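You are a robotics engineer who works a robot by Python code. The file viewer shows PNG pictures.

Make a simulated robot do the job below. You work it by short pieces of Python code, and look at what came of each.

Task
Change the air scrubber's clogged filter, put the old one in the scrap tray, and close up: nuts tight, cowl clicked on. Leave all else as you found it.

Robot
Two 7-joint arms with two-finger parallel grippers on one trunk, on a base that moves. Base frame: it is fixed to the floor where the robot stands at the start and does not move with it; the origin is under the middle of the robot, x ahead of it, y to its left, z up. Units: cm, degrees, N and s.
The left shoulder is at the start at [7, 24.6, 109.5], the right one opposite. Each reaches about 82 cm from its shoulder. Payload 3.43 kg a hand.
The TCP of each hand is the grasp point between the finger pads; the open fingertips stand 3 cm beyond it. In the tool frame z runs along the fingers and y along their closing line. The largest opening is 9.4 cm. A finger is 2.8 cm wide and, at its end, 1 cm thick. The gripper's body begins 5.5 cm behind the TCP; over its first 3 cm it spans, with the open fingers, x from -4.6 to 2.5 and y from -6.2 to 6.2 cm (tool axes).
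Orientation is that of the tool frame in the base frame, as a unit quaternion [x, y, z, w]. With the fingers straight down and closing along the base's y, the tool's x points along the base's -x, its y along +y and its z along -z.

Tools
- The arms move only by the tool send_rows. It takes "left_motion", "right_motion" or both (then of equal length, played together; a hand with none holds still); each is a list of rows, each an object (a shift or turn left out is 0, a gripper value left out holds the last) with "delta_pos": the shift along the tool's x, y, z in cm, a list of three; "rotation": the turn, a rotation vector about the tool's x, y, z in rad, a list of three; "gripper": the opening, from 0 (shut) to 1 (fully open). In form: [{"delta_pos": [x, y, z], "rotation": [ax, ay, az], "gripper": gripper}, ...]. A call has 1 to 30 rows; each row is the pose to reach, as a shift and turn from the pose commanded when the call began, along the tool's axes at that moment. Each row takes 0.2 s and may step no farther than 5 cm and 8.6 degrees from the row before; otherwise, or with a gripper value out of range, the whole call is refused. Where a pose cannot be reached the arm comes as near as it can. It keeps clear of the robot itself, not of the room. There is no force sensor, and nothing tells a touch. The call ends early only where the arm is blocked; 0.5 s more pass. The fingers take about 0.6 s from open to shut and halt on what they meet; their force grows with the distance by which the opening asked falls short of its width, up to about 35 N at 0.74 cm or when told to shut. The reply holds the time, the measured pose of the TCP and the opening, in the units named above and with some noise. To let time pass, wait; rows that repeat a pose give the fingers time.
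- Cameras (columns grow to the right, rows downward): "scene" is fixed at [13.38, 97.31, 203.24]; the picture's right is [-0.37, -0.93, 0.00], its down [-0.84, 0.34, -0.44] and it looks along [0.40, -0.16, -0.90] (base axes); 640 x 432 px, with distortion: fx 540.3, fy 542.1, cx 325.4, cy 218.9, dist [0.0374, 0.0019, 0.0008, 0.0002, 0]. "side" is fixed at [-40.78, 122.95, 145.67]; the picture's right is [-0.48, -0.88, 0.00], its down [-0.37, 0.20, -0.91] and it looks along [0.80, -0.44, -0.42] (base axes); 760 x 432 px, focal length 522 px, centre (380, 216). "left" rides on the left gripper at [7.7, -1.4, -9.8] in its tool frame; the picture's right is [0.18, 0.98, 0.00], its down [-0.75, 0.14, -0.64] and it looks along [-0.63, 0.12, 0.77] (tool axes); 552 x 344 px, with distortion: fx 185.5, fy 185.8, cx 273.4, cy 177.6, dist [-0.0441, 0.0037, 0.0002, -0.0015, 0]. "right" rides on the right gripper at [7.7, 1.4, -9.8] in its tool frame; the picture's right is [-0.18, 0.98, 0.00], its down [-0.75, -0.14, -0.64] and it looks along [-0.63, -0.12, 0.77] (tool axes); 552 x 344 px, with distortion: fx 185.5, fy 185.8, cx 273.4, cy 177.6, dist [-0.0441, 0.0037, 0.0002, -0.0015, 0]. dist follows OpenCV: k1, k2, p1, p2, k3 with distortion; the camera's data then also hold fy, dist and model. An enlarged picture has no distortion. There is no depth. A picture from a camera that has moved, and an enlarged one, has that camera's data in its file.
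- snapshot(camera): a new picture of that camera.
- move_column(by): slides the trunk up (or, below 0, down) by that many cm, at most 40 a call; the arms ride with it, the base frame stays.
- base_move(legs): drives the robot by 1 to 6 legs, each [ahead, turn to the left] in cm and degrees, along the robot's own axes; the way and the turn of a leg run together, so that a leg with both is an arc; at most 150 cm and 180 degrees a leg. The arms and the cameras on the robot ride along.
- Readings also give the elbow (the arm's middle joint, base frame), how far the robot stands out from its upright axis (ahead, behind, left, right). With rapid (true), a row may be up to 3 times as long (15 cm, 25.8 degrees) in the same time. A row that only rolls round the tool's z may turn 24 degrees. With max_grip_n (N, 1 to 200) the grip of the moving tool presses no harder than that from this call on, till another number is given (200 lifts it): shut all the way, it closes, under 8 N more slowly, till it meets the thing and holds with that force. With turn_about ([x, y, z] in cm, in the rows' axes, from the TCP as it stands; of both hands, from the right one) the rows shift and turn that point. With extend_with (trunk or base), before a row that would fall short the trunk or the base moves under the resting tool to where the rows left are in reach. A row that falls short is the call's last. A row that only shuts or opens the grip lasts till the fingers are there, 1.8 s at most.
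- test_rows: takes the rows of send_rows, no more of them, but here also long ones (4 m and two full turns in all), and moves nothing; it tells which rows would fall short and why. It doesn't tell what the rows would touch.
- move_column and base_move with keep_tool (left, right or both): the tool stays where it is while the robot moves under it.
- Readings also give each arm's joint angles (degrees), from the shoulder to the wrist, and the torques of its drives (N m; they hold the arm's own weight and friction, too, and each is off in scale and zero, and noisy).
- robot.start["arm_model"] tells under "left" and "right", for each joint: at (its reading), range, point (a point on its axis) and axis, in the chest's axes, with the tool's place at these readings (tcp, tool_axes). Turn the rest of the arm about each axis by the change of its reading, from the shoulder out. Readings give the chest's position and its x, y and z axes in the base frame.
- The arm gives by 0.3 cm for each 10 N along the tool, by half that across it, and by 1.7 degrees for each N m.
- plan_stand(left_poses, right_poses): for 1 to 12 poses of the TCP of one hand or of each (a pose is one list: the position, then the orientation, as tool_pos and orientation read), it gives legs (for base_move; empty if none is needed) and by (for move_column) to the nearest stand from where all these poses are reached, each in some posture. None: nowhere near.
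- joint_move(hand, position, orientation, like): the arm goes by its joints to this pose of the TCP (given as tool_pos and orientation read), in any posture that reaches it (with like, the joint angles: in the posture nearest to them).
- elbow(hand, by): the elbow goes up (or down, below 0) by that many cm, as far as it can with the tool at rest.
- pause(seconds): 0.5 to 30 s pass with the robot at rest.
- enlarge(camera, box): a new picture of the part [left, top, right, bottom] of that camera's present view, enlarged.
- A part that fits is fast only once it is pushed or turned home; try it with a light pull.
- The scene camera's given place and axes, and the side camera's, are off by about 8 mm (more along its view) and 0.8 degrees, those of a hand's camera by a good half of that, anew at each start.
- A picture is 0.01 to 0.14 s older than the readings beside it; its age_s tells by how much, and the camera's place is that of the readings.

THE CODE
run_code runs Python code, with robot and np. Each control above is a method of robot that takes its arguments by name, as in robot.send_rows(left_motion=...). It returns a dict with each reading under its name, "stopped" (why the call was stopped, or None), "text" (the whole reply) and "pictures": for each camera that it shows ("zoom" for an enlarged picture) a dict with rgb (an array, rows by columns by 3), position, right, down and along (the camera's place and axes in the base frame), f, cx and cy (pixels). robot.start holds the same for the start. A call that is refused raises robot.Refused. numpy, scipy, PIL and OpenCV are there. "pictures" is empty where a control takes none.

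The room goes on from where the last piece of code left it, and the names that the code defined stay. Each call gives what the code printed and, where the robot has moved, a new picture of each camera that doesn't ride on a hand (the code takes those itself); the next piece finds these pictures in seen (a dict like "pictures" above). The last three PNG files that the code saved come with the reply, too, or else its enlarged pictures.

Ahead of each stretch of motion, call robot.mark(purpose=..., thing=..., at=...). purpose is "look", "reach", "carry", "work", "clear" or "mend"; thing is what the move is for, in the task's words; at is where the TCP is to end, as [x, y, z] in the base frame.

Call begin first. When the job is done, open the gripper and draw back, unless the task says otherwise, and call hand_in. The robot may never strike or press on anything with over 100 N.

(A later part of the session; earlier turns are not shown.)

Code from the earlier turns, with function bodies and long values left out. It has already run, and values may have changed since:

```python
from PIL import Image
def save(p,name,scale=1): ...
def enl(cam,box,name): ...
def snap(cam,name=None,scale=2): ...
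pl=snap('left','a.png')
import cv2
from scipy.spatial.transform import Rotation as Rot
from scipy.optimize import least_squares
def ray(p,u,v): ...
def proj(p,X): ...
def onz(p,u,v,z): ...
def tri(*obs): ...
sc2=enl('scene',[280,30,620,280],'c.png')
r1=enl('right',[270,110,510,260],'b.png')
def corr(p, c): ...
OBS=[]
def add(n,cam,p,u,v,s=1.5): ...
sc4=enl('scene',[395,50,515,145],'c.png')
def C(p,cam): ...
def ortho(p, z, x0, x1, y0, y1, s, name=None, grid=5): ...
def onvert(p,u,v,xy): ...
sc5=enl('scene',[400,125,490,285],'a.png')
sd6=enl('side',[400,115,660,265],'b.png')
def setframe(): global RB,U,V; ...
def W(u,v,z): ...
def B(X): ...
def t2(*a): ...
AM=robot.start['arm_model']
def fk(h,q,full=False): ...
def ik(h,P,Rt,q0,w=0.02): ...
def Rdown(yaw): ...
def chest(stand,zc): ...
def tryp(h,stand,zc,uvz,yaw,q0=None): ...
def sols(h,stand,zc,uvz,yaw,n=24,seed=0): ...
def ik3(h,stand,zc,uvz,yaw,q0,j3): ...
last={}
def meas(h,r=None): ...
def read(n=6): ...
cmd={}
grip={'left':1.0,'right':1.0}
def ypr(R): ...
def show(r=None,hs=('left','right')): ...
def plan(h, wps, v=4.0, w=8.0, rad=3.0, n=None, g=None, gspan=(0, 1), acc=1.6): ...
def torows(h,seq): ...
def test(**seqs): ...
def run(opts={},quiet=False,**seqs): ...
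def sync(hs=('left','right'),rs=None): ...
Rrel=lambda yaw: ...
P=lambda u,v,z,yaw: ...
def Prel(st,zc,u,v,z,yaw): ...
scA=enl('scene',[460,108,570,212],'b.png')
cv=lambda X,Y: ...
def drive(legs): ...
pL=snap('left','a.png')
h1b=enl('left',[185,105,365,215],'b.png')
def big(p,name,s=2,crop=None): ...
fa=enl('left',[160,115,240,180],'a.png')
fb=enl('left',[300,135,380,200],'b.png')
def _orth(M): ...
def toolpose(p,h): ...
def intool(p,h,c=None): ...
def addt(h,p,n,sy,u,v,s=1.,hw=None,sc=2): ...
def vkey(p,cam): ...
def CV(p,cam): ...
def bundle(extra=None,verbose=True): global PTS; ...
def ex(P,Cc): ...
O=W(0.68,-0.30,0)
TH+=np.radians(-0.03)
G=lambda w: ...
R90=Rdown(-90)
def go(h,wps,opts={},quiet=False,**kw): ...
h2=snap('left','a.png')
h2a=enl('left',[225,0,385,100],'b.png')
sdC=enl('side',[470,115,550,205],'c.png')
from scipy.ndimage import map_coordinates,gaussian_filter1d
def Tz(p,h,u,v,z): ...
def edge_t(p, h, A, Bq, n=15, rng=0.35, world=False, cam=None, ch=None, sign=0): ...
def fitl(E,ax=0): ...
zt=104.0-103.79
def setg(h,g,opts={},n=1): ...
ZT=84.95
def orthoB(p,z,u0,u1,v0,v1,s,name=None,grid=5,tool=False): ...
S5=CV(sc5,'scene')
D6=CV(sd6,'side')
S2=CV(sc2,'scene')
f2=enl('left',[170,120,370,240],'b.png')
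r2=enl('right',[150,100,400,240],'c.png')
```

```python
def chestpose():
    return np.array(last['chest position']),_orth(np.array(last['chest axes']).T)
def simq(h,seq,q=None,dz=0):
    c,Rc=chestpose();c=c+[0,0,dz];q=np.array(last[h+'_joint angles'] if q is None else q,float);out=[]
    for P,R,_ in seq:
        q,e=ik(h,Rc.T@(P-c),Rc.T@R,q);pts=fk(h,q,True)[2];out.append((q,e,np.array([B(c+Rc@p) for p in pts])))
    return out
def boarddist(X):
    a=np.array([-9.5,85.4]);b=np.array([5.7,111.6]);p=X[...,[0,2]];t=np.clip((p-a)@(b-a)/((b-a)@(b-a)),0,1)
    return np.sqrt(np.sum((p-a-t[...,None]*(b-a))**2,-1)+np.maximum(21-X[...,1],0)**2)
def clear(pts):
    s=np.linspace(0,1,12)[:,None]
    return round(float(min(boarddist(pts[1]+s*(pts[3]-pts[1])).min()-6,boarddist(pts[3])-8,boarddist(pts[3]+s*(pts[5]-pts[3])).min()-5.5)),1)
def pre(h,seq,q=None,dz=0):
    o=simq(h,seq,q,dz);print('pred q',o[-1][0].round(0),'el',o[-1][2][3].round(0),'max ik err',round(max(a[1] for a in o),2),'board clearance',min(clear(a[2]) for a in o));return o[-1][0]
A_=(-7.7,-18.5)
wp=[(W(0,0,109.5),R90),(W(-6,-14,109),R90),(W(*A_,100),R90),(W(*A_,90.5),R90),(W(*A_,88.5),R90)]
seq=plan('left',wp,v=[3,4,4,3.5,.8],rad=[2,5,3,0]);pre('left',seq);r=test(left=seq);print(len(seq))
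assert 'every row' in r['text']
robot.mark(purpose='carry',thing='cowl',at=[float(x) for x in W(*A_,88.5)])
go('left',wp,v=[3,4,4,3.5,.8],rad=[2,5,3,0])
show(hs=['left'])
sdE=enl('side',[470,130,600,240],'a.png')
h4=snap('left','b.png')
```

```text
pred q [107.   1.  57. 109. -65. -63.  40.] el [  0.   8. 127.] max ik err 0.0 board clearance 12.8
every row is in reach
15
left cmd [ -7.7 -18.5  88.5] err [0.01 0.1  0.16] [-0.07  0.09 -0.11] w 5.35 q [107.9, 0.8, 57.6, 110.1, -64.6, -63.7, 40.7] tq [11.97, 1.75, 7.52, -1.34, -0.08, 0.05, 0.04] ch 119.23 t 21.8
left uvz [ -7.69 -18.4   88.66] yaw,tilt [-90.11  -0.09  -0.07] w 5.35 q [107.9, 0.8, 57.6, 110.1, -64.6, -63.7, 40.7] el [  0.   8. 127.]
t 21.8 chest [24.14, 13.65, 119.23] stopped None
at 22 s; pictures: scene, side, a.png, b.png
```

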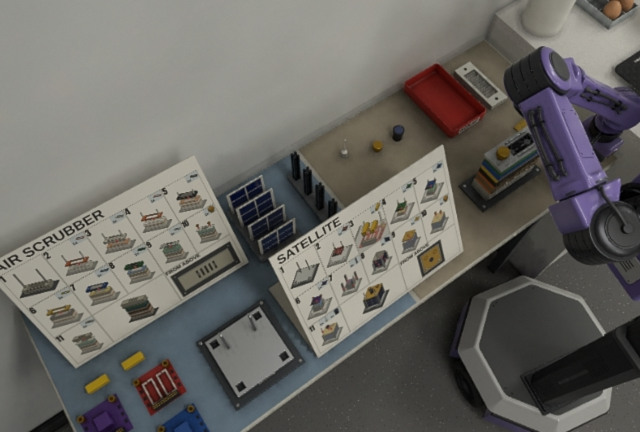

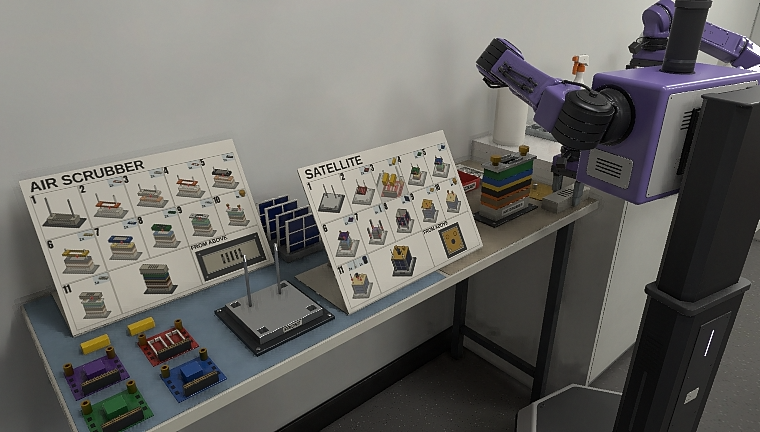

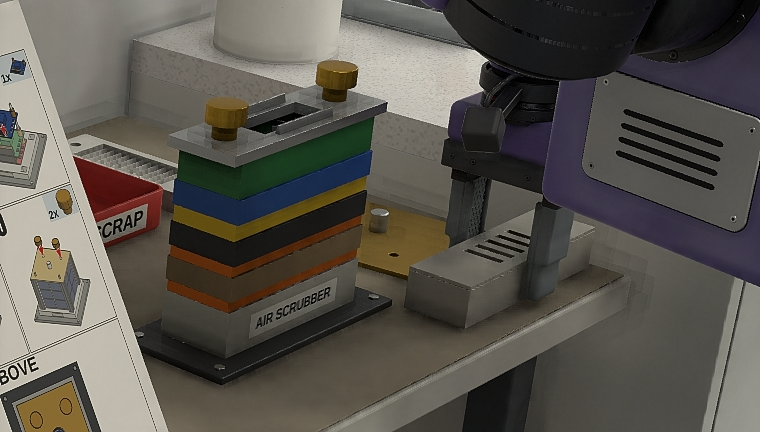

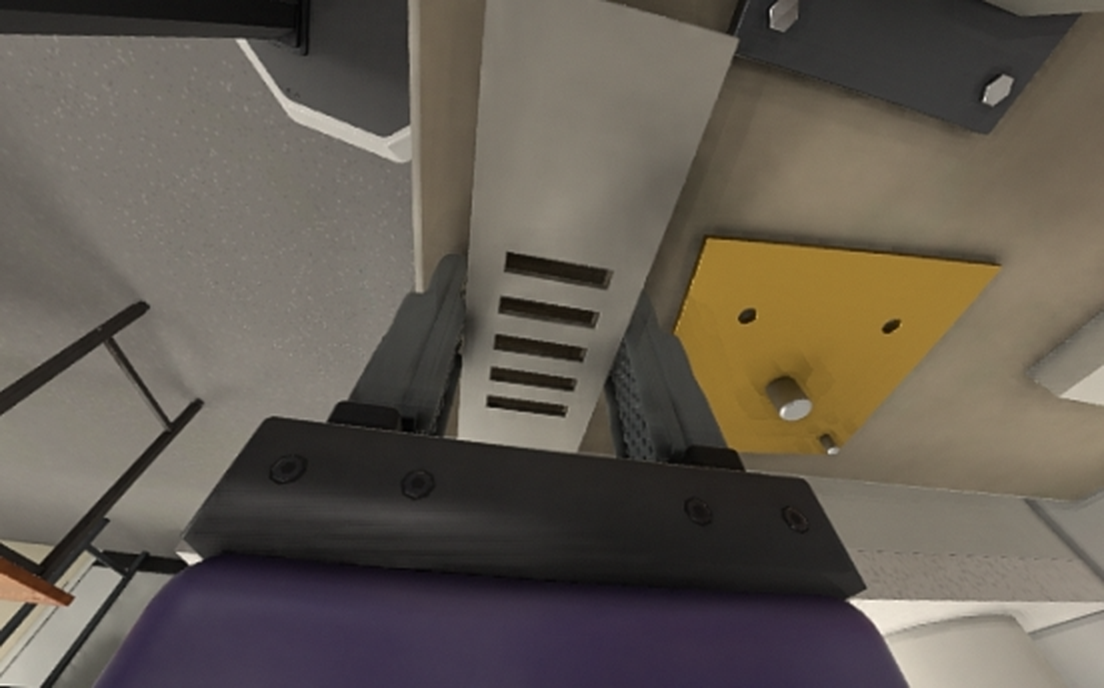

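```python
sdF=enl('side',[476,138,546,180],'a.png')
scF=enl('scene',[478,122,558,182],'b.png')
sdG=enl('side',[525,180,600,222],'c.png')
h4a=enl('left',[360,0,552,80],'d.png');
h4b=enl('left',[330,110,520,240],'e.png')
im=Image.new('RGB',(1104,347*2));im.paste(Image.fromarray(h4a['rgb']),(0,0));im.paste(Image.fromarray(h4b['rgb']),(552,0));im.paste(Image.fromarray(sdG['rgb']).crop((0,85,760,432)),(0,347));im.save('c.png')
big(sdF,'a.png',1.5);big(scF,'b.png',1.5)
```

```text
at 22 s; pictures: c.png, a.png, b.png
```

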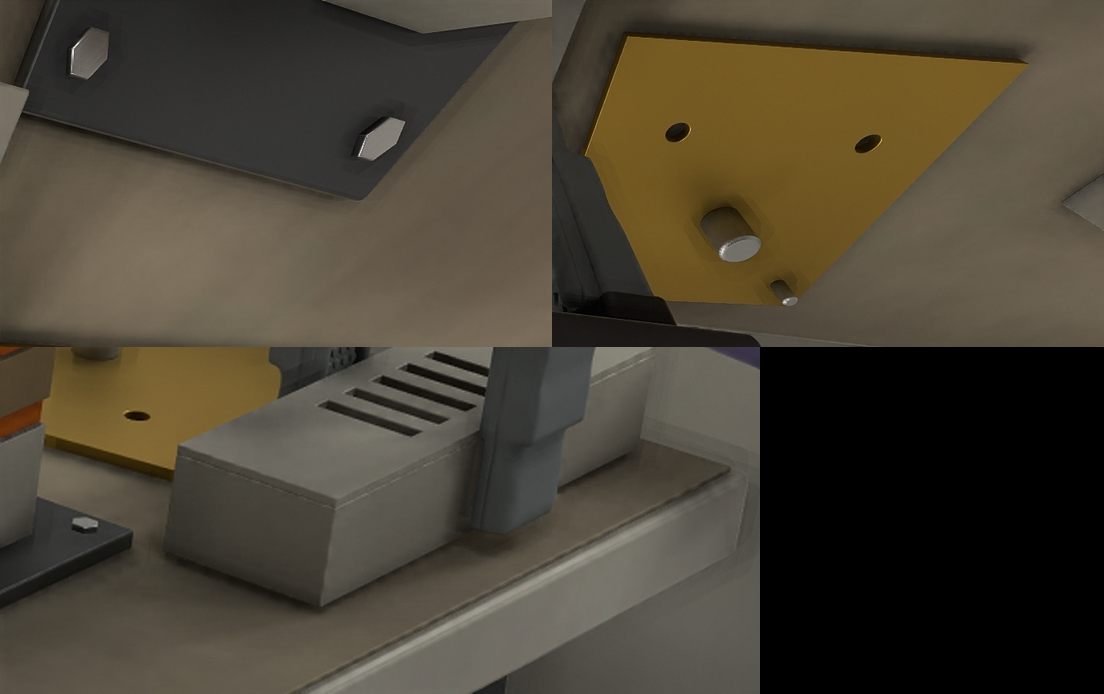

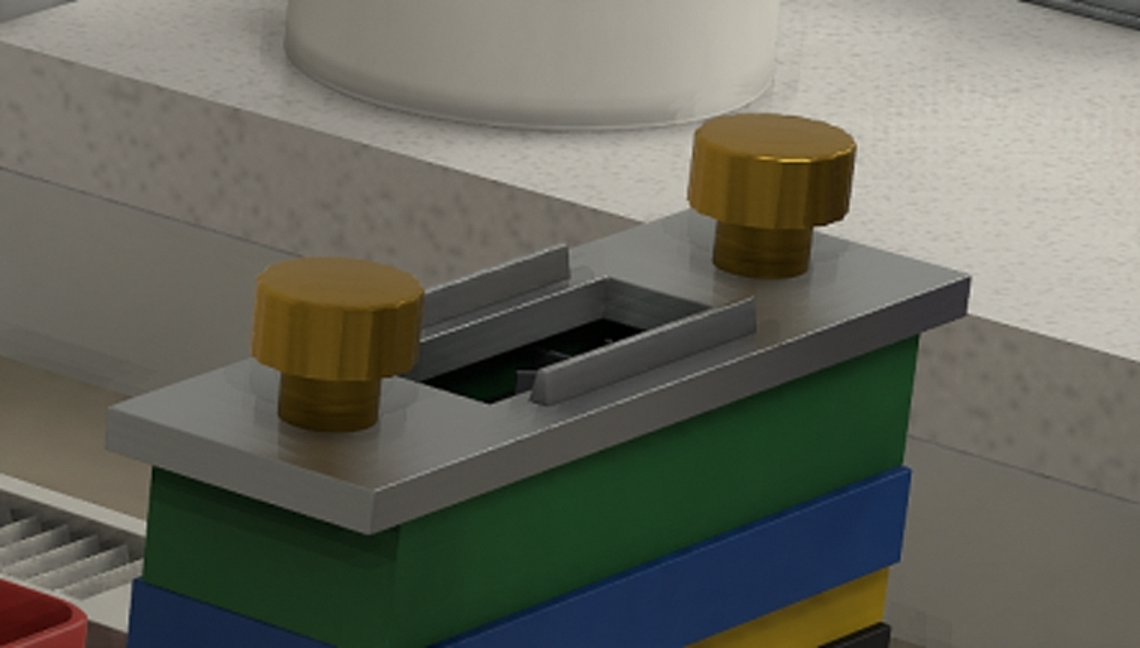

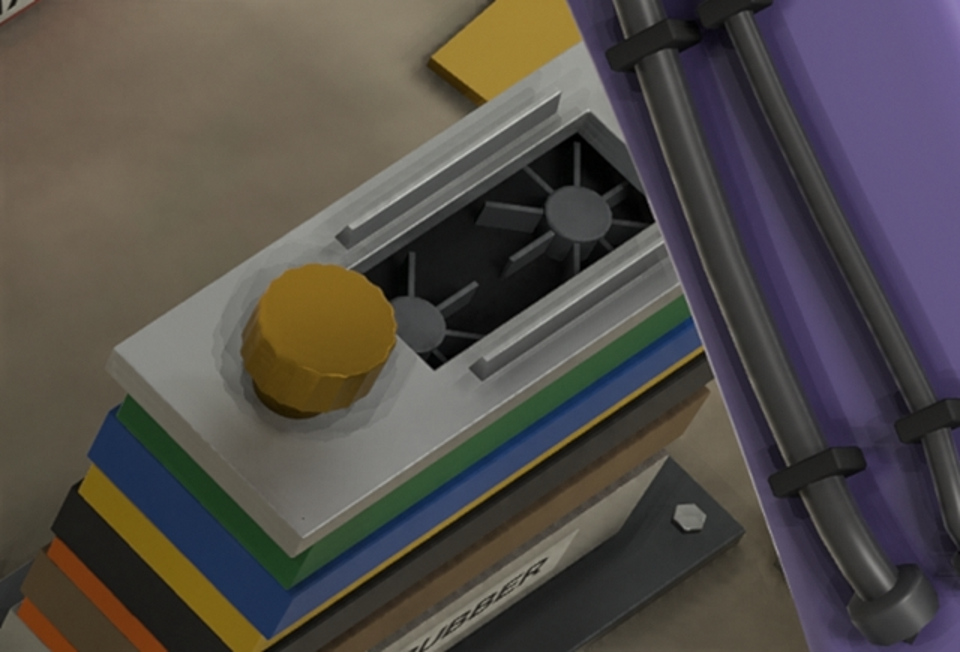

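```python
s15=lambda X,Y:((X+.5)/1.5-.5,(Y+.5)/1.5-.5)
add('FR','left',h4a,91,53,2);add('BR','left',h4a,381,139,2);add('BR','right',r1,177,199,2)
add('FR','scene',scF,*s15(690,517),1);add('FR','side',sdG,85,523-347+85,1)
add('ybig','left',h4b,740-552,248,1.5);add('ybig','side',sdC,499,331,1.5);add('ybig','left',pl,0,0,1e4);OBS.pop()
add('yhole','left',h4b,678-552,132,1);add('yhole','side',sdG,137,415-347+85,1);add('yhole','scene',scA,465,146,1.5)
add('yholeB','left',h4b,868-552,144,1);add('yholeB','left',h1b,321,172,1)
for n,a,b in [('plFL',(374,491),(303,541)),('plBL',(108,407),(113,348))]: add(n,'side',sdF,*s15(*a),1);add(n,'scene',scF,*s15(*b),1)
add('nutL','side',sdF,*s15(340,283),1.2);add('nutL','scene',scF,*s15(327,319),1.2)
add('cowlBL','left',h2a,490,72,1.5)
ex=lambda P,Cc:[(P[n][2]-P['cowlFL'][2])/.03 for n in('cowlBL','cowlFR','cowlBR')]+[(P[n][2]-P['FL'][2])/.03 for n in('BL','FR','BR')]+[(P['plFL'][2]-P['plBL'][2])/.03,(P['yhole'][2]-P['yholeB'][2])/.03]
bundle(ex)
SF=CV(sdF,'side');zn=PTS['nutL'][2]
print('nutR',B(onz(SF,*s15(776,136),zn)))
for n,uv in [('head l',(256,290)),('head r',(425,290)),('neck l',(279,410)),('neck r',(378,410)),('neck bot centre',(328,415)),('head bot centre',(335,353))]:
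    print(n,B(onvert(SF,*s15(*uv),PTS['nutL'][:2])))
print('rib',B(onvert(SF,*s15(754,297),W(-2,-3,0)[:2])),B(onvert(SF,*s15(754,329),W(-2,-3,0)[:2])))
SG=CV(sdG,'side');print('cowl corner',[B(onvert(SG,x,y-347+85,W(-7.7-2.5,-10,0)[:2])) for x,y in[(338,501),(321,604)]])
```

```text
scene [ 0.41 -0.33  0.68] [0.3  0.72 0.48] +- [0.27 0.32 0.46] [0.15 0.14 0.16]
side [-0.09 -0.46  0.14] [-0.11 -0.25 -0.05] +- [0.33 0.38 0.51] [0.15 0.15 0.14]
left [ 0.13 -0.1   0.63] [ 0.24  0.31 -0.31] +- [0.03 0.06 0.15] [0.15 0.12 0.07]
right [-0.25  0.16  0.42] [-0.13 -0.36  0.13] +- [0.24 0.23 0.32] [0.24 0.23 0.26]
BL [ 3.43  9.09 85.79] +- [0.1  0.1  0.18]
BR [ 3.48 -8.9  85.8 ] +- [0.12 0.1  0.18]
FL [-3.54  9.07 85.8 ] +- [0.08 0.09 0.17]
FR [-3.51 -8.91 85.8 ] +- [0.07 0.09 0.17]
cowlBL [  2.47   8.48 103.83] +- [0.07 0.08 0.16]
cowlBR [  2.45  -8.48 103.84] +- [0.09 0.1  0.16]
cowlFL [ -2.45   8.49 103.83] +- [0.07 0.08 0.16]
cowlFR [ -2.45  -8.47 103.84] +- [0.08 0.1  0.16]
nutL [  0.03   6.23 102.93] +- [0.09 0.1  0.17]
plBL [  2.75   8.68 100.58] +- [0.09 0.09 0.17]
plFL [ -2.85   8.68 100.59] +- [0.08 0.09 0.17]
ybig [  4.3  -20.99  86.92] +- [0.25 0.18 0.24]
yhole [  0.53 -17.62  85.44] +- [0.1  0.11 0.19]
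yholeB [  7.08 -16.83  85.43] +- [0.14 0.11 0.19]
ypin [  0.33 -25.18  86.29] +- [0.16 0.19 0.23]
{'tipN': array([1.35, 0.05, 2.95]), 'tipF': array([-1.35,  0.05,  2.95]), 'so': array([ 2.47,  3.87, -6.41]), 'si': array([ 2.47,  2.12, -6.41]), 'b1': array([ 2.3 ,  4.74, -5.51]), 'b2': array([ 2.44,  4.58, -7.42])}
rms 0.42935102400208663 []
nutR [  0.04  -6.25 102.93]
head l [  1.12   7.03 102.71]
head r [ -1.13   5.4  102.92]
neck l [  0.67   6.69 100.62]
neck r [ -0.66   5.73 100.74]
neck bot centre [  0.01   6.21 100.59]
head bot centre [ -0.01   6.2  101.69]
rib [ -2.01  -3.01 101.16] [ -2.07  -3.04 100.58]
cowl corner [array([-10.38, -10.1 ,  88.38]), array([-10.36, -10.09,  85.28])]
at 22 s; pictures: none, as the robot has not moved
```

```python
def Y(yaw): return Rdown(yaw)
NR=(0.03,-6.22);NL=(0.02,6.22)
wp=[(W(*A_,96),Y(-90)),(W(-6.5,-17,106),Y(-150)),(W(-2,-9.5,110),Y(-215)),(W(*NR,108),Y(-275))]
grip['left']=G(7)
seq=plan('left',wp,v=3.5,w=8.3,rad=[3,4,3],g=G(4.4),gspan=(.3,.9));print(len(seq));q1=pre('left',seq);test(left=seq)
roll=[(W(*NR,104.4),Y(a),None) for a in np.arange(-275,60,15)]
o=simq('left',roll,q1);print([ (a[0].round(0),clear(a[2])) for a in o[::5]],o[-1][0])
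```

```text
27
pred q [  86.   39.  107.  123.  -37. -131. -131.] el [  1.  26. 119.] max ik err 0.0 board clearance 0.7
every row is in reach
[(array([  80.,   39.,  107.,  124.,  -44., -129., -133.]), -1.1), (array([  94.,   41.,   94.,  124.,  -46., -115.,  -67.]), 3.0), (array([ 107.,   41.,   81.,  124.,  -46., -102.,    0.]), 7.7), (array([121.,  37.,  67., 124., -44., -89.,  67.]), 13.1), (array([137.,  30.,  53., 124., -39., -75., 131.]), 18.1)] [142.8   25.65  47.47 123.89 -34.37 -68.17 154.82]
at 22 s; pictures: scene, side
```

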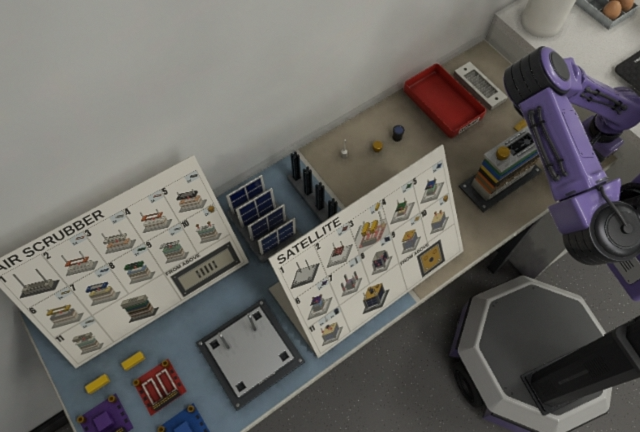

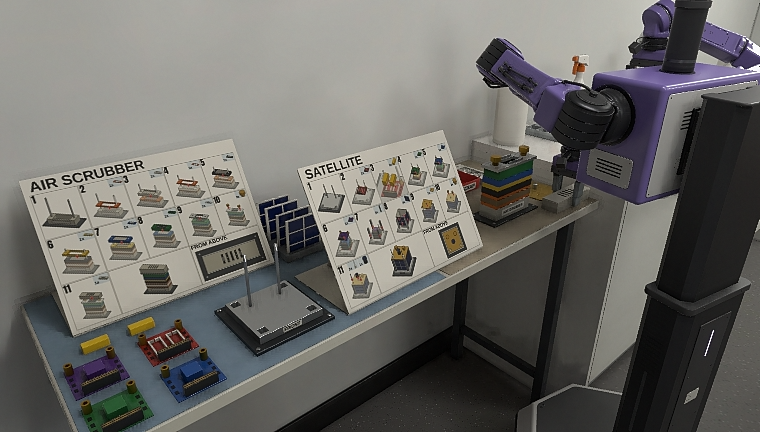

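```python
q=np.array(AM['right']['at']);P0,R0_=fk('right',q)
for s in np.linspace(0,1,14)[1:]:
    q,e=ik('right',P0+(np.array([34,-33,106-109.55])-P0)*s,Rrel(-78*s),q)
print('min-norm',q.round(0),'was',[122.2,87.1,87.5,129.2,53.0,145.2,-114.0])
for dz in (0,5):
  for N in (NR,NL):
    q=simq('left',[(W(*N,104.4),Y(-90),None)],[125,50,61,131,-46,-90,22],dz)[-1][0]
    for j3 in (35,48,60):
        c,Rc=chestpose();st_=(*B(c)[:2],np.degrees(np.arctan2(Rc[1,0],Rc[0,0])-TH))
        q0=ik3('left',st_,119.3+dz,(*N,104.4),-90,q,j3)[0]
        a=simq('left',[(W(*N,104.4),Y(y),None) for y in np.arange(-90,-281,-10)],q0,dz);b=simq('left',[(W(*N,104.4),Y(y),None) for y in np.arange(-90,61,10)],q0,dz)
        print(dz,N,q0,'| -280',a[-1][0].round(0),clear(a[-1][2]),'| +60',b[-1][0].round(0),b[-1][2][3].round(0))
```

```text
min-norm [ 118.   87.   92.  130.   53.  145. -114.] was [122.2, 87.1, 87.5, 129.2, 53.0, 145.2, -114.0]
0 (0.03, -6.22) [157.  10.  35. 124. -16. -54. -12.] | -280 [ 121.   38.   68.  124.  -44.  -90. -162.] 12.8 | +60 [169. -12.  25. 124.  22. -49. 105.] [-21.   7. 146.]
0 (0.03, -6.22) [142.  26.  48. 124. -35. -69.  11.] | -280 [ 106.   41.   82.  124.  -46. -103. -154.] 7.1 | +60 [166.  -6.  27. 124.  11. -48. 114.] [-18.  10. 146.]
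0 (0.03, -6.22) [129.  34.  60. 124. -42. -82.  22.] | -280 [  94.   41.   94.  124.  -46. -114. -147.] 3.0 | +60 [158.   8.  34. 124. -13. -53. 135.] [-13.  16. 145.]
0 (0.02, 6.22) [152.  55.  35. 137. -43. -82.   7.] | -280 [ 124.   67.   64.  137.  -45. -102. -170.] 10.4 | +60 [169.  27.  16. 137. -26. -55. 130.] [-17.  26. 144.]
0 (0.02, 6.22) [139.  63.  48. 137. -45. -93.  15.] | -280 [ 114.   69.   74.  137.  -45. -107. -167.] 9.8 | +60 [164.  41.  22. 137. -37. -67. 144.] [-14.  32. 140.]
0 (0.02, 6.22) [ 128.   66.   60.  137.  -46. -100.   19.] | -280 [ 104.   69.   84.  137.  -45. -111. -164.] 9.2 | +60 [151.  56.  36. 137. -43. -83. 158.] [-11.  36. 134.]
5 (0.03, -6.22) [148.  10.  35. 124. -29. -47.  -5.] | -280 [ 116.   36.   64.  124.  -54.  -84. -162.] 15.2 | +60 [164. -20.  23. 124.  30. -40.  94.] [-19.   3. 149.]
5 (0.03, -6.22) [133.  26.  48. 124. -47. -65.  15.] | -280 [ 102.   40.   77.  124.  -56.  -96. -156.] 10.0 | +60 [157.  -4.  28. 124.  -4. -39. 121.] [-14.  10. 150.]
5 (0.03, -6.22) [120.  34.  60. 124. -53. -79.  25.] | -280 [  91.   41.   88.  124.  -56. -107. -151.] 6.1 | +60 [147.  11.  36. 124. -31. -48. 147.] [ -8.  16. 147.]
5 (0.02, 6.22) [142.  56.  35. 138. -56. -77.  10.] | -280 [ 118.   67.   60.  138.  -57.  -95. -171.] 11.3 | +60 [160.  25.  15. 138. -37. -45. 133.] [-13.  25. 148.]
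5 (0.02, 6.22) [129.  63.  48. 138. -57. -88.  15.] | -280 [ 109.   68.   69.  138.  -57.  -99. -169.] 10.8 | +60 [150.  48.  27. 138. -53. -68. 154.] [-10.  33. 141.]
5 (0.02, 6.22) [118.  67.  60. 138. -57. -95.  19.] | -280 [ 100.   69.   79.  138.  -57. -104. -167.] 10.2 | +60 [136.  60.  42. 138. -56. -83. 163.] [ -9.  37. 134.]
at 22 s; pictures: none, as the robot has not moved
```

```python
robot.mark(purpose='clear',thing='cowl',at=[float(x) for x in W(*A_,93.5)])
grip['left']=0;setg('left',G(7))
z0=last['chest position'][2]
r=robot.move_column(by=5);last.update(r)
for h in cmd: cmd[h]=(cmd[h][0]+[0,0,5],cmd[h][1])
show()
wp=[(W(*A_,97),Y(-95)),(W(-6.5,-17,106),Y(-150)),(W(-2,-9.5,110),Y(-212)),(W(*NR,108),Y(-270))]
seq=plan('left',wp,v=3.5,w=8.3,rad=[2,4,3],g=G(4.4),gspan=(.3,.9));print(len(seq));q1=pre('left',seq);r=test(left=seq)
assert 'every row' in r['text']
robot.mark(purpose='reach',thing='right nut',at=[float(x) for x in W(*NR,104.4)])
go('left',wp,v=3.5,w=8.3,rad=[2,4,3],g=G(4.4),gspan=(.3,.9));show(hs=['left'])
h5=snap('left','a.png')
h5a=enl('left',[215,60,345,220],'b.png');big(h5a,'b.png')
```

```text
left w 7.0 pos [ -7.69 -18.41  88.64] tq [11.88, 1.71, 7.54, -1.63, 0.01, -0.03, 0.0] t 22.4
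left uvz [ -7.8  -18.62  93.53] yaw,tilt [-90.04  -0.09  -0.07] w 7.0 q [107.0, 0.8, 57.6, 109.7, -65.3, -64.0, 40.9] el [  0.   8. 131.]
right uvz [-12.18 -46.29 120.96] yaw,tilt [-89.88   0.02   0.16] w 9.38 q [119.3, 87.3, 90.3, 129.2, 52.8, 145.4, -114.1] el [-39. -61. 127.]
t 23.6 chest [24.13, 13.69, 124.53] stopped None
25
pred q [  88.   41.   96.  124.  -49. -116. -136.] el [  0.  27. 124.] max ik err 0.0 board clearance 5.7
every row is in reach
left cmd [  0.03  -6.22 108.  ] err [-0.15  0.03  0.07] [-0.05  0.25  0.12] w 4.35 q [88.4, 41.0, 96.1, 124.4, -48.9, -116.4, -135.6] tq [12.29, 0.48, 8.64, -0.12, 0.0, -0.01, 0.03] ch 124.52 t 29.1
left uvz [ -0.12  -6.19 108.07] yaw,tilt [90.12 -0.25 -0.05] w 4.35 q [88.4, 41.0, 96.1, 124.4, -48.9, -116.4, -135.6] el [  0.  27. 124.]
t 29.1 chest [24.13, 13.71, 124.52] stopped None
at 29 s; pictures: scene, side, a.png, b.png
```

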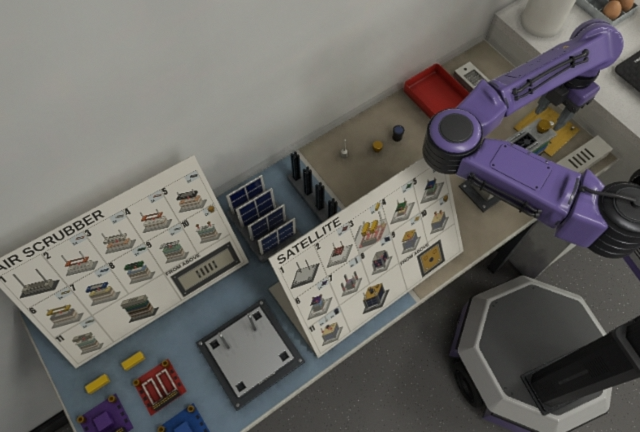

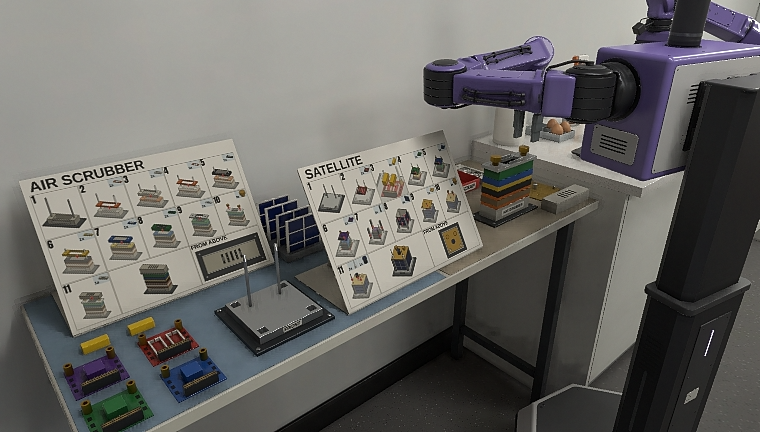

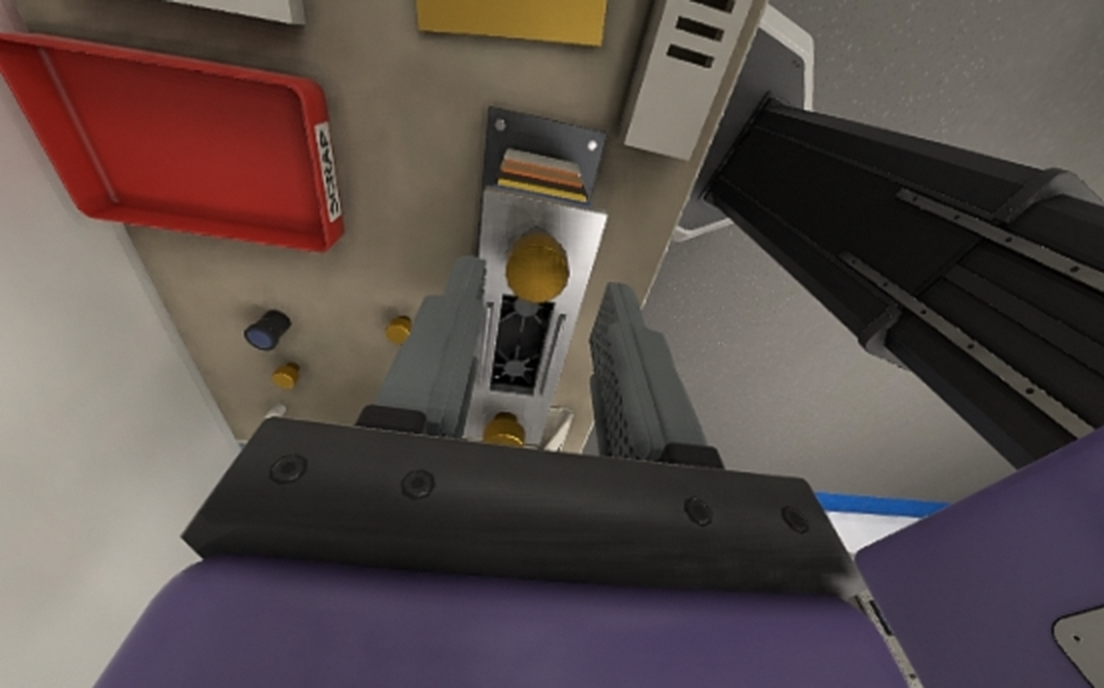

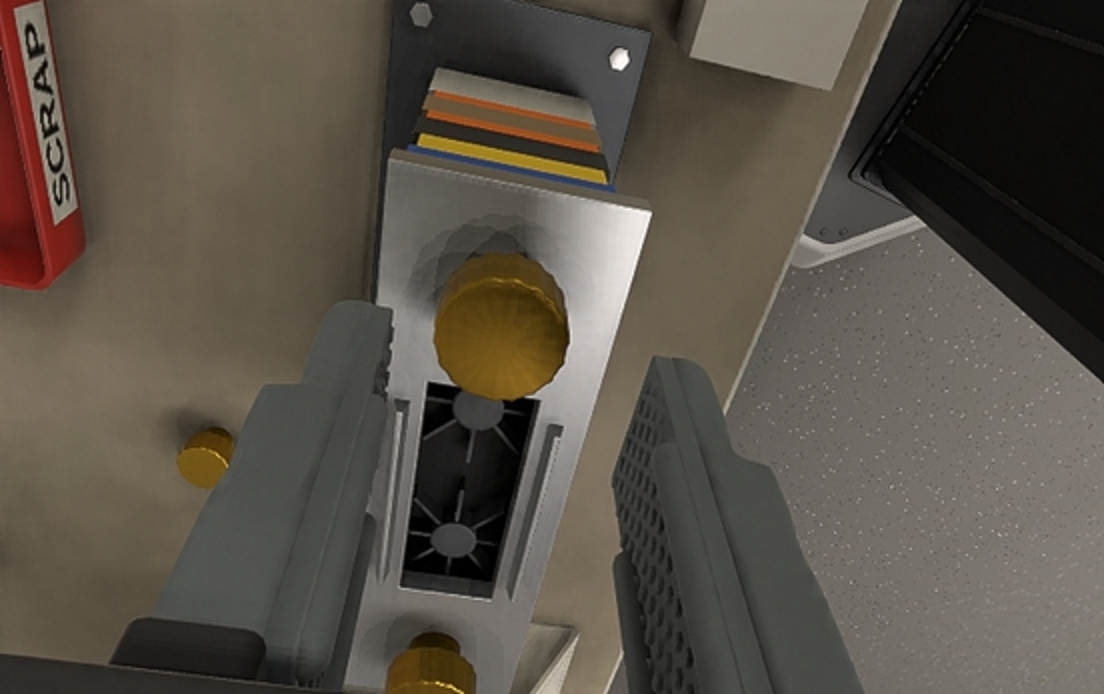

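```python
s2=lambda X,Y:((X+.5)/2-.5,(Y+.5)/2-.5)
add('BR','left',h5a,*s2(421,15),.8);add('FR','left',h5a,*s2(619,60),.8)
add('plFR','left',h5a,*s2(651,212),.8);add('plFR','side',sdF,*s15(970,277),1)
add('opBL','left',h5a,*s2(400,587),.8);add('opFL','left',h5a,*s2(493,598),.8);add('opFL','scene',scF,*s15(436,370),1);add('opFL','side',sdF,*s15(492,402),1)
add('opBR','left',h5a,*s2(427,381),.8);add('opBR','scene',scF,*s15(587,113),1);add('opBR','side',sdF,*s15(609,277),1)
addt('left',h5a,'tipN',-1,391,310,2,2.18);addt('left',h5a,'tipN',1,654,357,2,2.18);addt('left',h5a,'tipF',1,611,480,2,2.18)
ex=lambda P,Cc:[(P[n][2]-P['cowlFL'][2])/.03 for n in('cowlBL','cowlFR','cowlBR')]+[(P[n][2]-P['FL'][2])/.03 for n in('BL','FR','BR')]+[(P['plFL'][2]-P[n][2])/.03 for n in('plBL','plFR','opFL','opBR')]+[(P['yhole'][2]-P['yholeB'][2])/.03]
bundle(ex)
def circ(q,c,r,z,rng=.3,angs=None,tool=False,sign=0,name=None):
    # fit a circle in plane z (bench coords, or tool coords) to image edges
    im=q['rgb'].astype(float);c=np.array(c,float)
    angs=np.radians(np.arange(0,360,6) if angs is None else np.array(angs))
    f=(lambda X:X) if tool else (lambda X:X@RB.T+O)
    for it in range(3):
        ts=np.linspace(-rng,rng,121);E=[]
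        for a in angs:
            d=np.array([np.cos(a),np.sin(a)]);xy=c+(r+ts)[:,None]*d
            uv=proj(q,f(np.c_[xy,np.full(len(ts),z)]))
            pr_=np.array([map_coordinates(im[...,k],[uv[:,1],uv[:,0]],order=1,mode='nearest') for k in range(3)])
            g=gaussian_filter1d(pr_,3,axis=1,order=1);m=np.linalg.norm(g,axis=0) if not sign else sign*g.sum(0)
            E.append(xy[np.argmax(m)])
        E=np.array(E);s=least_squares(lambda x:np.linalg.norm(E-x[:2],axis=1)-x[2],[*c,r],loss='cauchy',f_scale=.02);c,r=s.x[:2],s.x[2];rng=max(rng*.6,.1)
    return np.round([*c,r,np.median(np.abs(s.fun))],3)
H5=CV(h5a,'left');zn=PTS['nutL'][2]
print('nutR world',circ(H5,NR,1.37,zn,angs=np.arange(-25,206,5)))
tp=toolpose(h5a,'left');print(B(tp[0]),ypr(tp[1]))
print('nutR tool',circ(intool(h5a,'left'),(0,0),1.37,108.03-zn,angs=np.arange(65,296,5),tool=True))
orthoB(H5,zn,-4,4,-10,-2,80,'a.png',1);
```

```text
scene [ 0.42 -0.26  0.58] [0.33 0.71 0.52] +- [0.26 0.31 0.42] [0.14 0.12 0.15]
side [ 0.01 -0.47  0.09] [-0.12 -0.28 -0.12] +- [0.32 0.31 0.48] [0.13 0.14 0.12]
left [ 0.13 -0.09  0.57] [ 0.27  0.3  -0.3 ] +- [0.03 0.06 0.1 ] [0.13 0.1  0.07]
right [-0.23  0.16  0.4 ] [-0.13 -0.34  0.13] +- [0.24 0.23 0.32] [0.24 0.23 0.26]
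BL [ 3.39  9.11 85.85] +- [0.09 0.08 0.13]
BR [ 3.45 -8.87 85.86] +- [0.07 0.06 0.13]
FL [-3.59  9.1  85.86] +- [0.06 0.06 0.13]
FR [-3.55 -8.88 85.87] +- [0.05 0.05 0.13]
cowlBL [  2.43   8.5  103.88] +- [0.05 0.05 0.12]
cowlBR [  2.41  -8.45 103.89] +- [0.07 0.07 0.12]
cowlFL [ -2.49   8.51 103.88] +- [0.05 0.05 0.12]
cowlFR [ -2.49  -8.44 103.89] +- [0.06 0.07 0.12]
nutL [ -0.01   6.24 102.97] +- [0.07 0.07 0.12]
opBR [  1.33  -3.48 100.62] +- [0.05 0.05 0.11]
opFL [ -1.49   3.64 100.65] +- [0.05 0.06 0.11]
plBL [  2.72   8.69 100.62] +- [0.06 0.06 0.11]
plFL [ -2.89   8.7  100.63] +- [0.06 0.06 0.11]
plFR [ -2.84  -8.44 100.61] +- [0.05 0.05 0.11]
ybig [  4.25 -20.94  86.98] +- [0.24 0.15 0.21]
yhole [  0.48 -17.56  85.51] +- [0.09 0.08 0.14]
yholeB [  7.01 -16.78  85.51] +- [0.12 0.07 0.14]
ypin [  0.27 -25.13  86.38] +- [0.14 0.18 0.2 ]
{'tipN': array([1.36, 0.07, 2.95]), 'tipF': array([-1.36,  0.07,  2.95]), 'so': array([ 2.46,  3.9 , -6.43]), 'si': array([ 2.46,  2.14, -6.44]), 'b1': array([ 2.29,  4.78, -5.52]), 'b2': array([ 2.43,  4.61, -7.45])}
rms 0.4587181071177863 [('cowlBL', 'scene', array([-2. ,  0.2]))]
nutR world [-0.07 -6.1   1.38  0.02]
[ -0.33  -6.14 108.2 ] [90.18 -0.39 -0.  ]
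nutR tool [ 0.05 -0.24  1.36  0.02]
at 29 s; pictures: a.png
```

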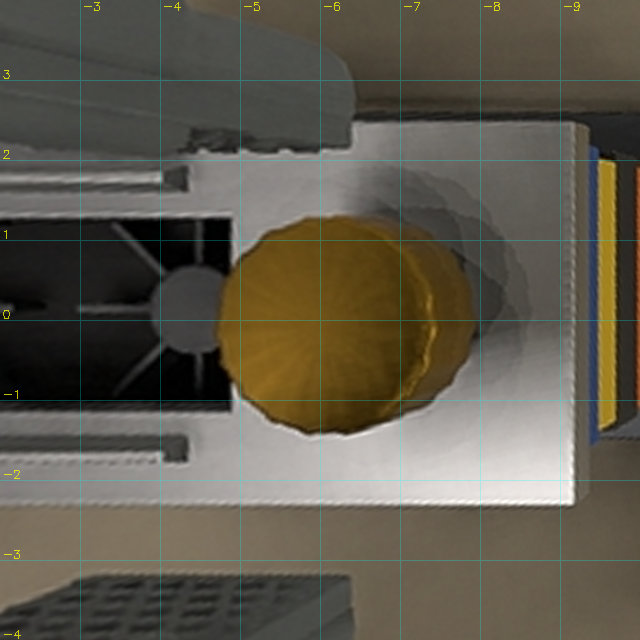

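```python
NR=(-0.07,-6.11);NL=(-0.05,6.22);ZN=102.97
def tilted(yaw,tu,tv): return Rot.from_rotvec(RB@np.radians([tv,-tu,0])).as_matrix()@Y(yaw)
cmd['left']=(W(-0.26,-6.14,108.12),tilted(-269.87,-.3,-.02));print(ypr(cmd['left'][1]))
ZG=104.45
go('left',[(W(*NR,ZG),Y(-270))],v=1.5)
yaw={'left':-270.}
def roll(h,to,dz=0,step=20,g=None,quiet=False,opts={},ramp=True):
    # pure roll about the fingers, to bench yaw `to`; dz up
    d=to-yaw[h];n=max(int(np.ceil(abs(d)/step)),1)
    if ramp and n>=3:
        wts=np.r_[.5,np.ones(n-1),.5];f=np.cumsum(wts)/wts.sum()
    else: f=np.arange(1,n+1)/n
    rows=[{'rotation':[0,0,float(-np.radians(d*a))],**({'delta_pos':[0,0,float(-dz*a)]} if dz else {}),**({'gripper':g} if g is not None else {})} for a in f]
    r=robot.send_rows(**{h+'_motion':rows},**opts);last.update(r)
    P,R=cmd[h];cmd[h]=(P-R[:,2]*dz,R@Rot.from_rotvec([0,0,-np.radians(d)]).as_matrix());yaw[h]=to
    if g is not None: grip[h]=g
    Pm,Rm=meas(h,r);e=RB.T@(Pm-cmd[h][0]);er=np.degrees(RB.T@Rot.from_matrix(Rm@cmd[h][1].T).as_rotvec())
    if not quiet: print('yaw',to,'cmd',B(cmd[h][0]),'err',e,er,'w',r[h+'_width'],'q',r[h+'_joint angles'],'tq',r[h+'_joint torques'],'t',r['time_s'],r['stopped'])
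    if r['stopped']: print(r['text']);raise RuntimeError('stopped')
    return r
def nutpic(name=None,h='left'):
    p=enl(h,[225,135,315,215],name or 'tmp.png');return p
n0=nutpic('a.png');print('nut in tool',circ(intool(n0,'left'),(0,0),1.37,ZG-ZN,angs=np.arange(100,261,5),tool=True))
robot.mark(purpose='work',thing='right nut',at=[float(x) for x in W(*NR,ZG)])
setg('left',0)
sn0=enl('side',[490,130,560,170],'b.png')
roll('left',-90)
sn1=enl('side',[490,130,560,170],'c.png');n1=nutpic('d.png')
def sheet(ps,name,cols=2,crop=None,s=1):
    ims=[Image.fromarray(p['rgb'] if isinstance(p,dict) else p) for p in ps]
    if crop: ims=[i.crop(crop) for i in ims]
    if s!=1: ims=[i.resize((int(i.width*s),int(i.height*s)),Image.BICUBIC) for i in ims]
    w=max(i.width for i in ims);hh=max(i.height for i in ims);out=Image.new('RGB',(w*cols,hh*((len(ims)+cols-1)//cols)))
    for k,i in enumerate(ims): out.paste(i,(w*(k%cols),hh*(k//cols)))
    out.save(name)
import os
for f in 'abcd': os.remove(f+'.png')
sheet([n0,n1,sn0,sn1],'a.png')
```

```text
[90.13 -0.3  -0.02]
left cmd [ -0.07  -6.11 104.45] err [ 0.08 -0.06  0.11] [ 0.04 -0.41  0.21] w 4.35 q [84.1, 41.0, 94.0, 124.4, -56.6, -113.4, -137.4] tq [11.92, 0.51, 8.5, 0.83, -0.07, 0.07, -0.04] ch 124.52 t 30.4
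nut in tool [0.07 0.01 1.32 0.01]
left w 2.65 pos [ -0.02  -6.18 104.54] tq [12.91, -0.1, 8.47, 0.19, -0.24, 0.03, 0.15] t 30.9
yaw -90 cmd [ -0.07  -6.11 104.45] err [0.06 0.1  0.13] [ 0.32 -0.04  0.21] w 2.65 q [110.3, 38.1, 69.3, 124.3, -54.6, -89.5, 30.6] tq [11.13, -1.26, 7.0, -1.3, -0.44, 0.52, 0.07] t 33.6 None
at 34 s; pictures: scene, side, a.png
```

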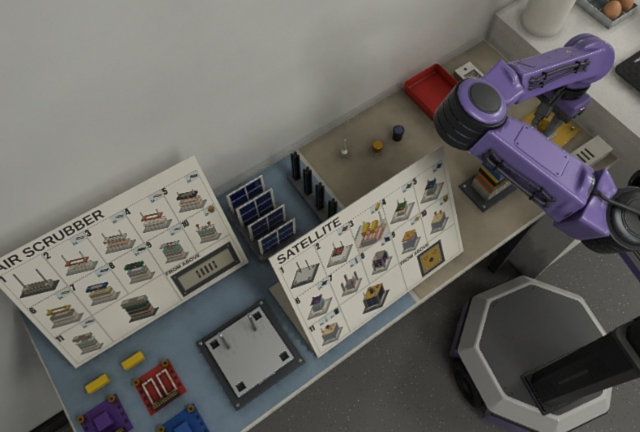

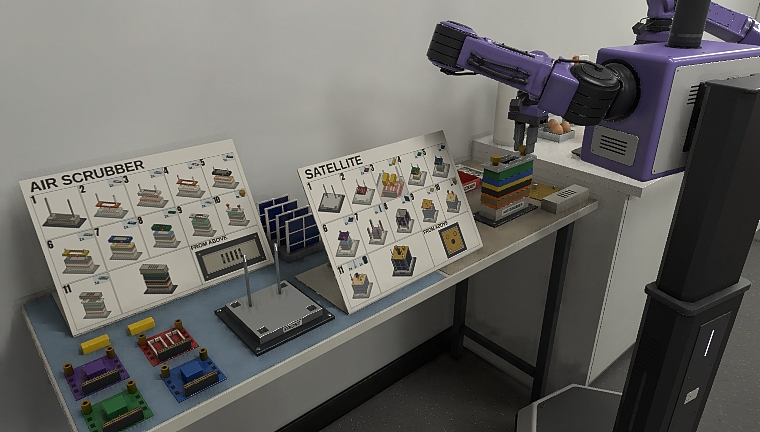

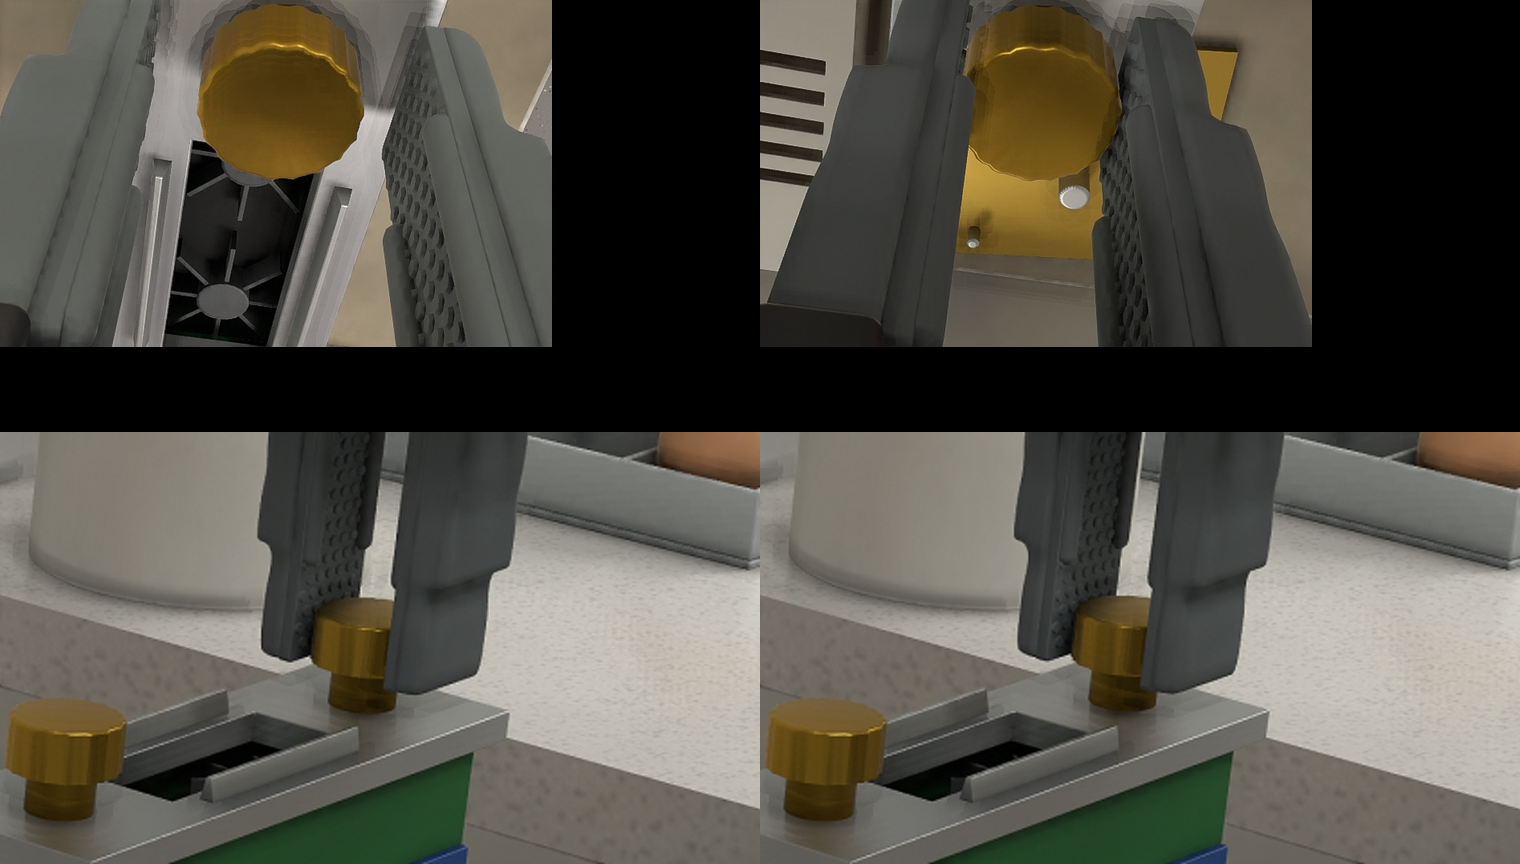

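```python
def shift(a,b,box):
    g=lambda p:cv2.resize(cv2.cvtColor(p['rgb'],cv2.COLOR_RGB2LAB)[...,2].astype(np.float32),None,fx=4,fy=4,interpolation=cv2.INTER_CUBIC)
    A,Bm=g(a),g(b);x0,y0,x1,y1=[4*k for k in box];m=100
    res=cv2.matchTemplate(Bm[max(y0-m,0):y1+m,max(x0-m,0):x1+m],A[y0:y1,x0:x1],cv2.TM_CCOEFF_NORMED);_,v,_,l=cv2.minMaxLoc(res)
    return (l[0]-min(m,x0))/4,(l[1]-min(m,y0))/4,round(v,2)
print(shift(sn0,sn1,(305,160,385,285)),sn0['f'])
try: roll('left',60,dz=0.3)
except robot.Refused as e: print('refused',e)
sn2=enl('side',[490,130,560,170],'tmp.png');n2=nutpic();os.remove('tmp.png')
sheet([n1,n2,sn1,sn2],'a.png')
```

```text
(-1.0, -2.5, 0.98) 5637.5
yaw 60 cmd [ -0.07  -6.11 104.75] err [ 0.14 -0.07 -0.12] [ 0.06  0.15 -0.36] w 2.65 q [138.5, 21.4, 43.1, 124.4, -42.1, -58.7, 159.1] tq [12.33, 0.94, 4.83, -4.97, -0.43, -0.08, 0.06] t 35.9 None
at 36 s; pictures: scene, side, a.png
```

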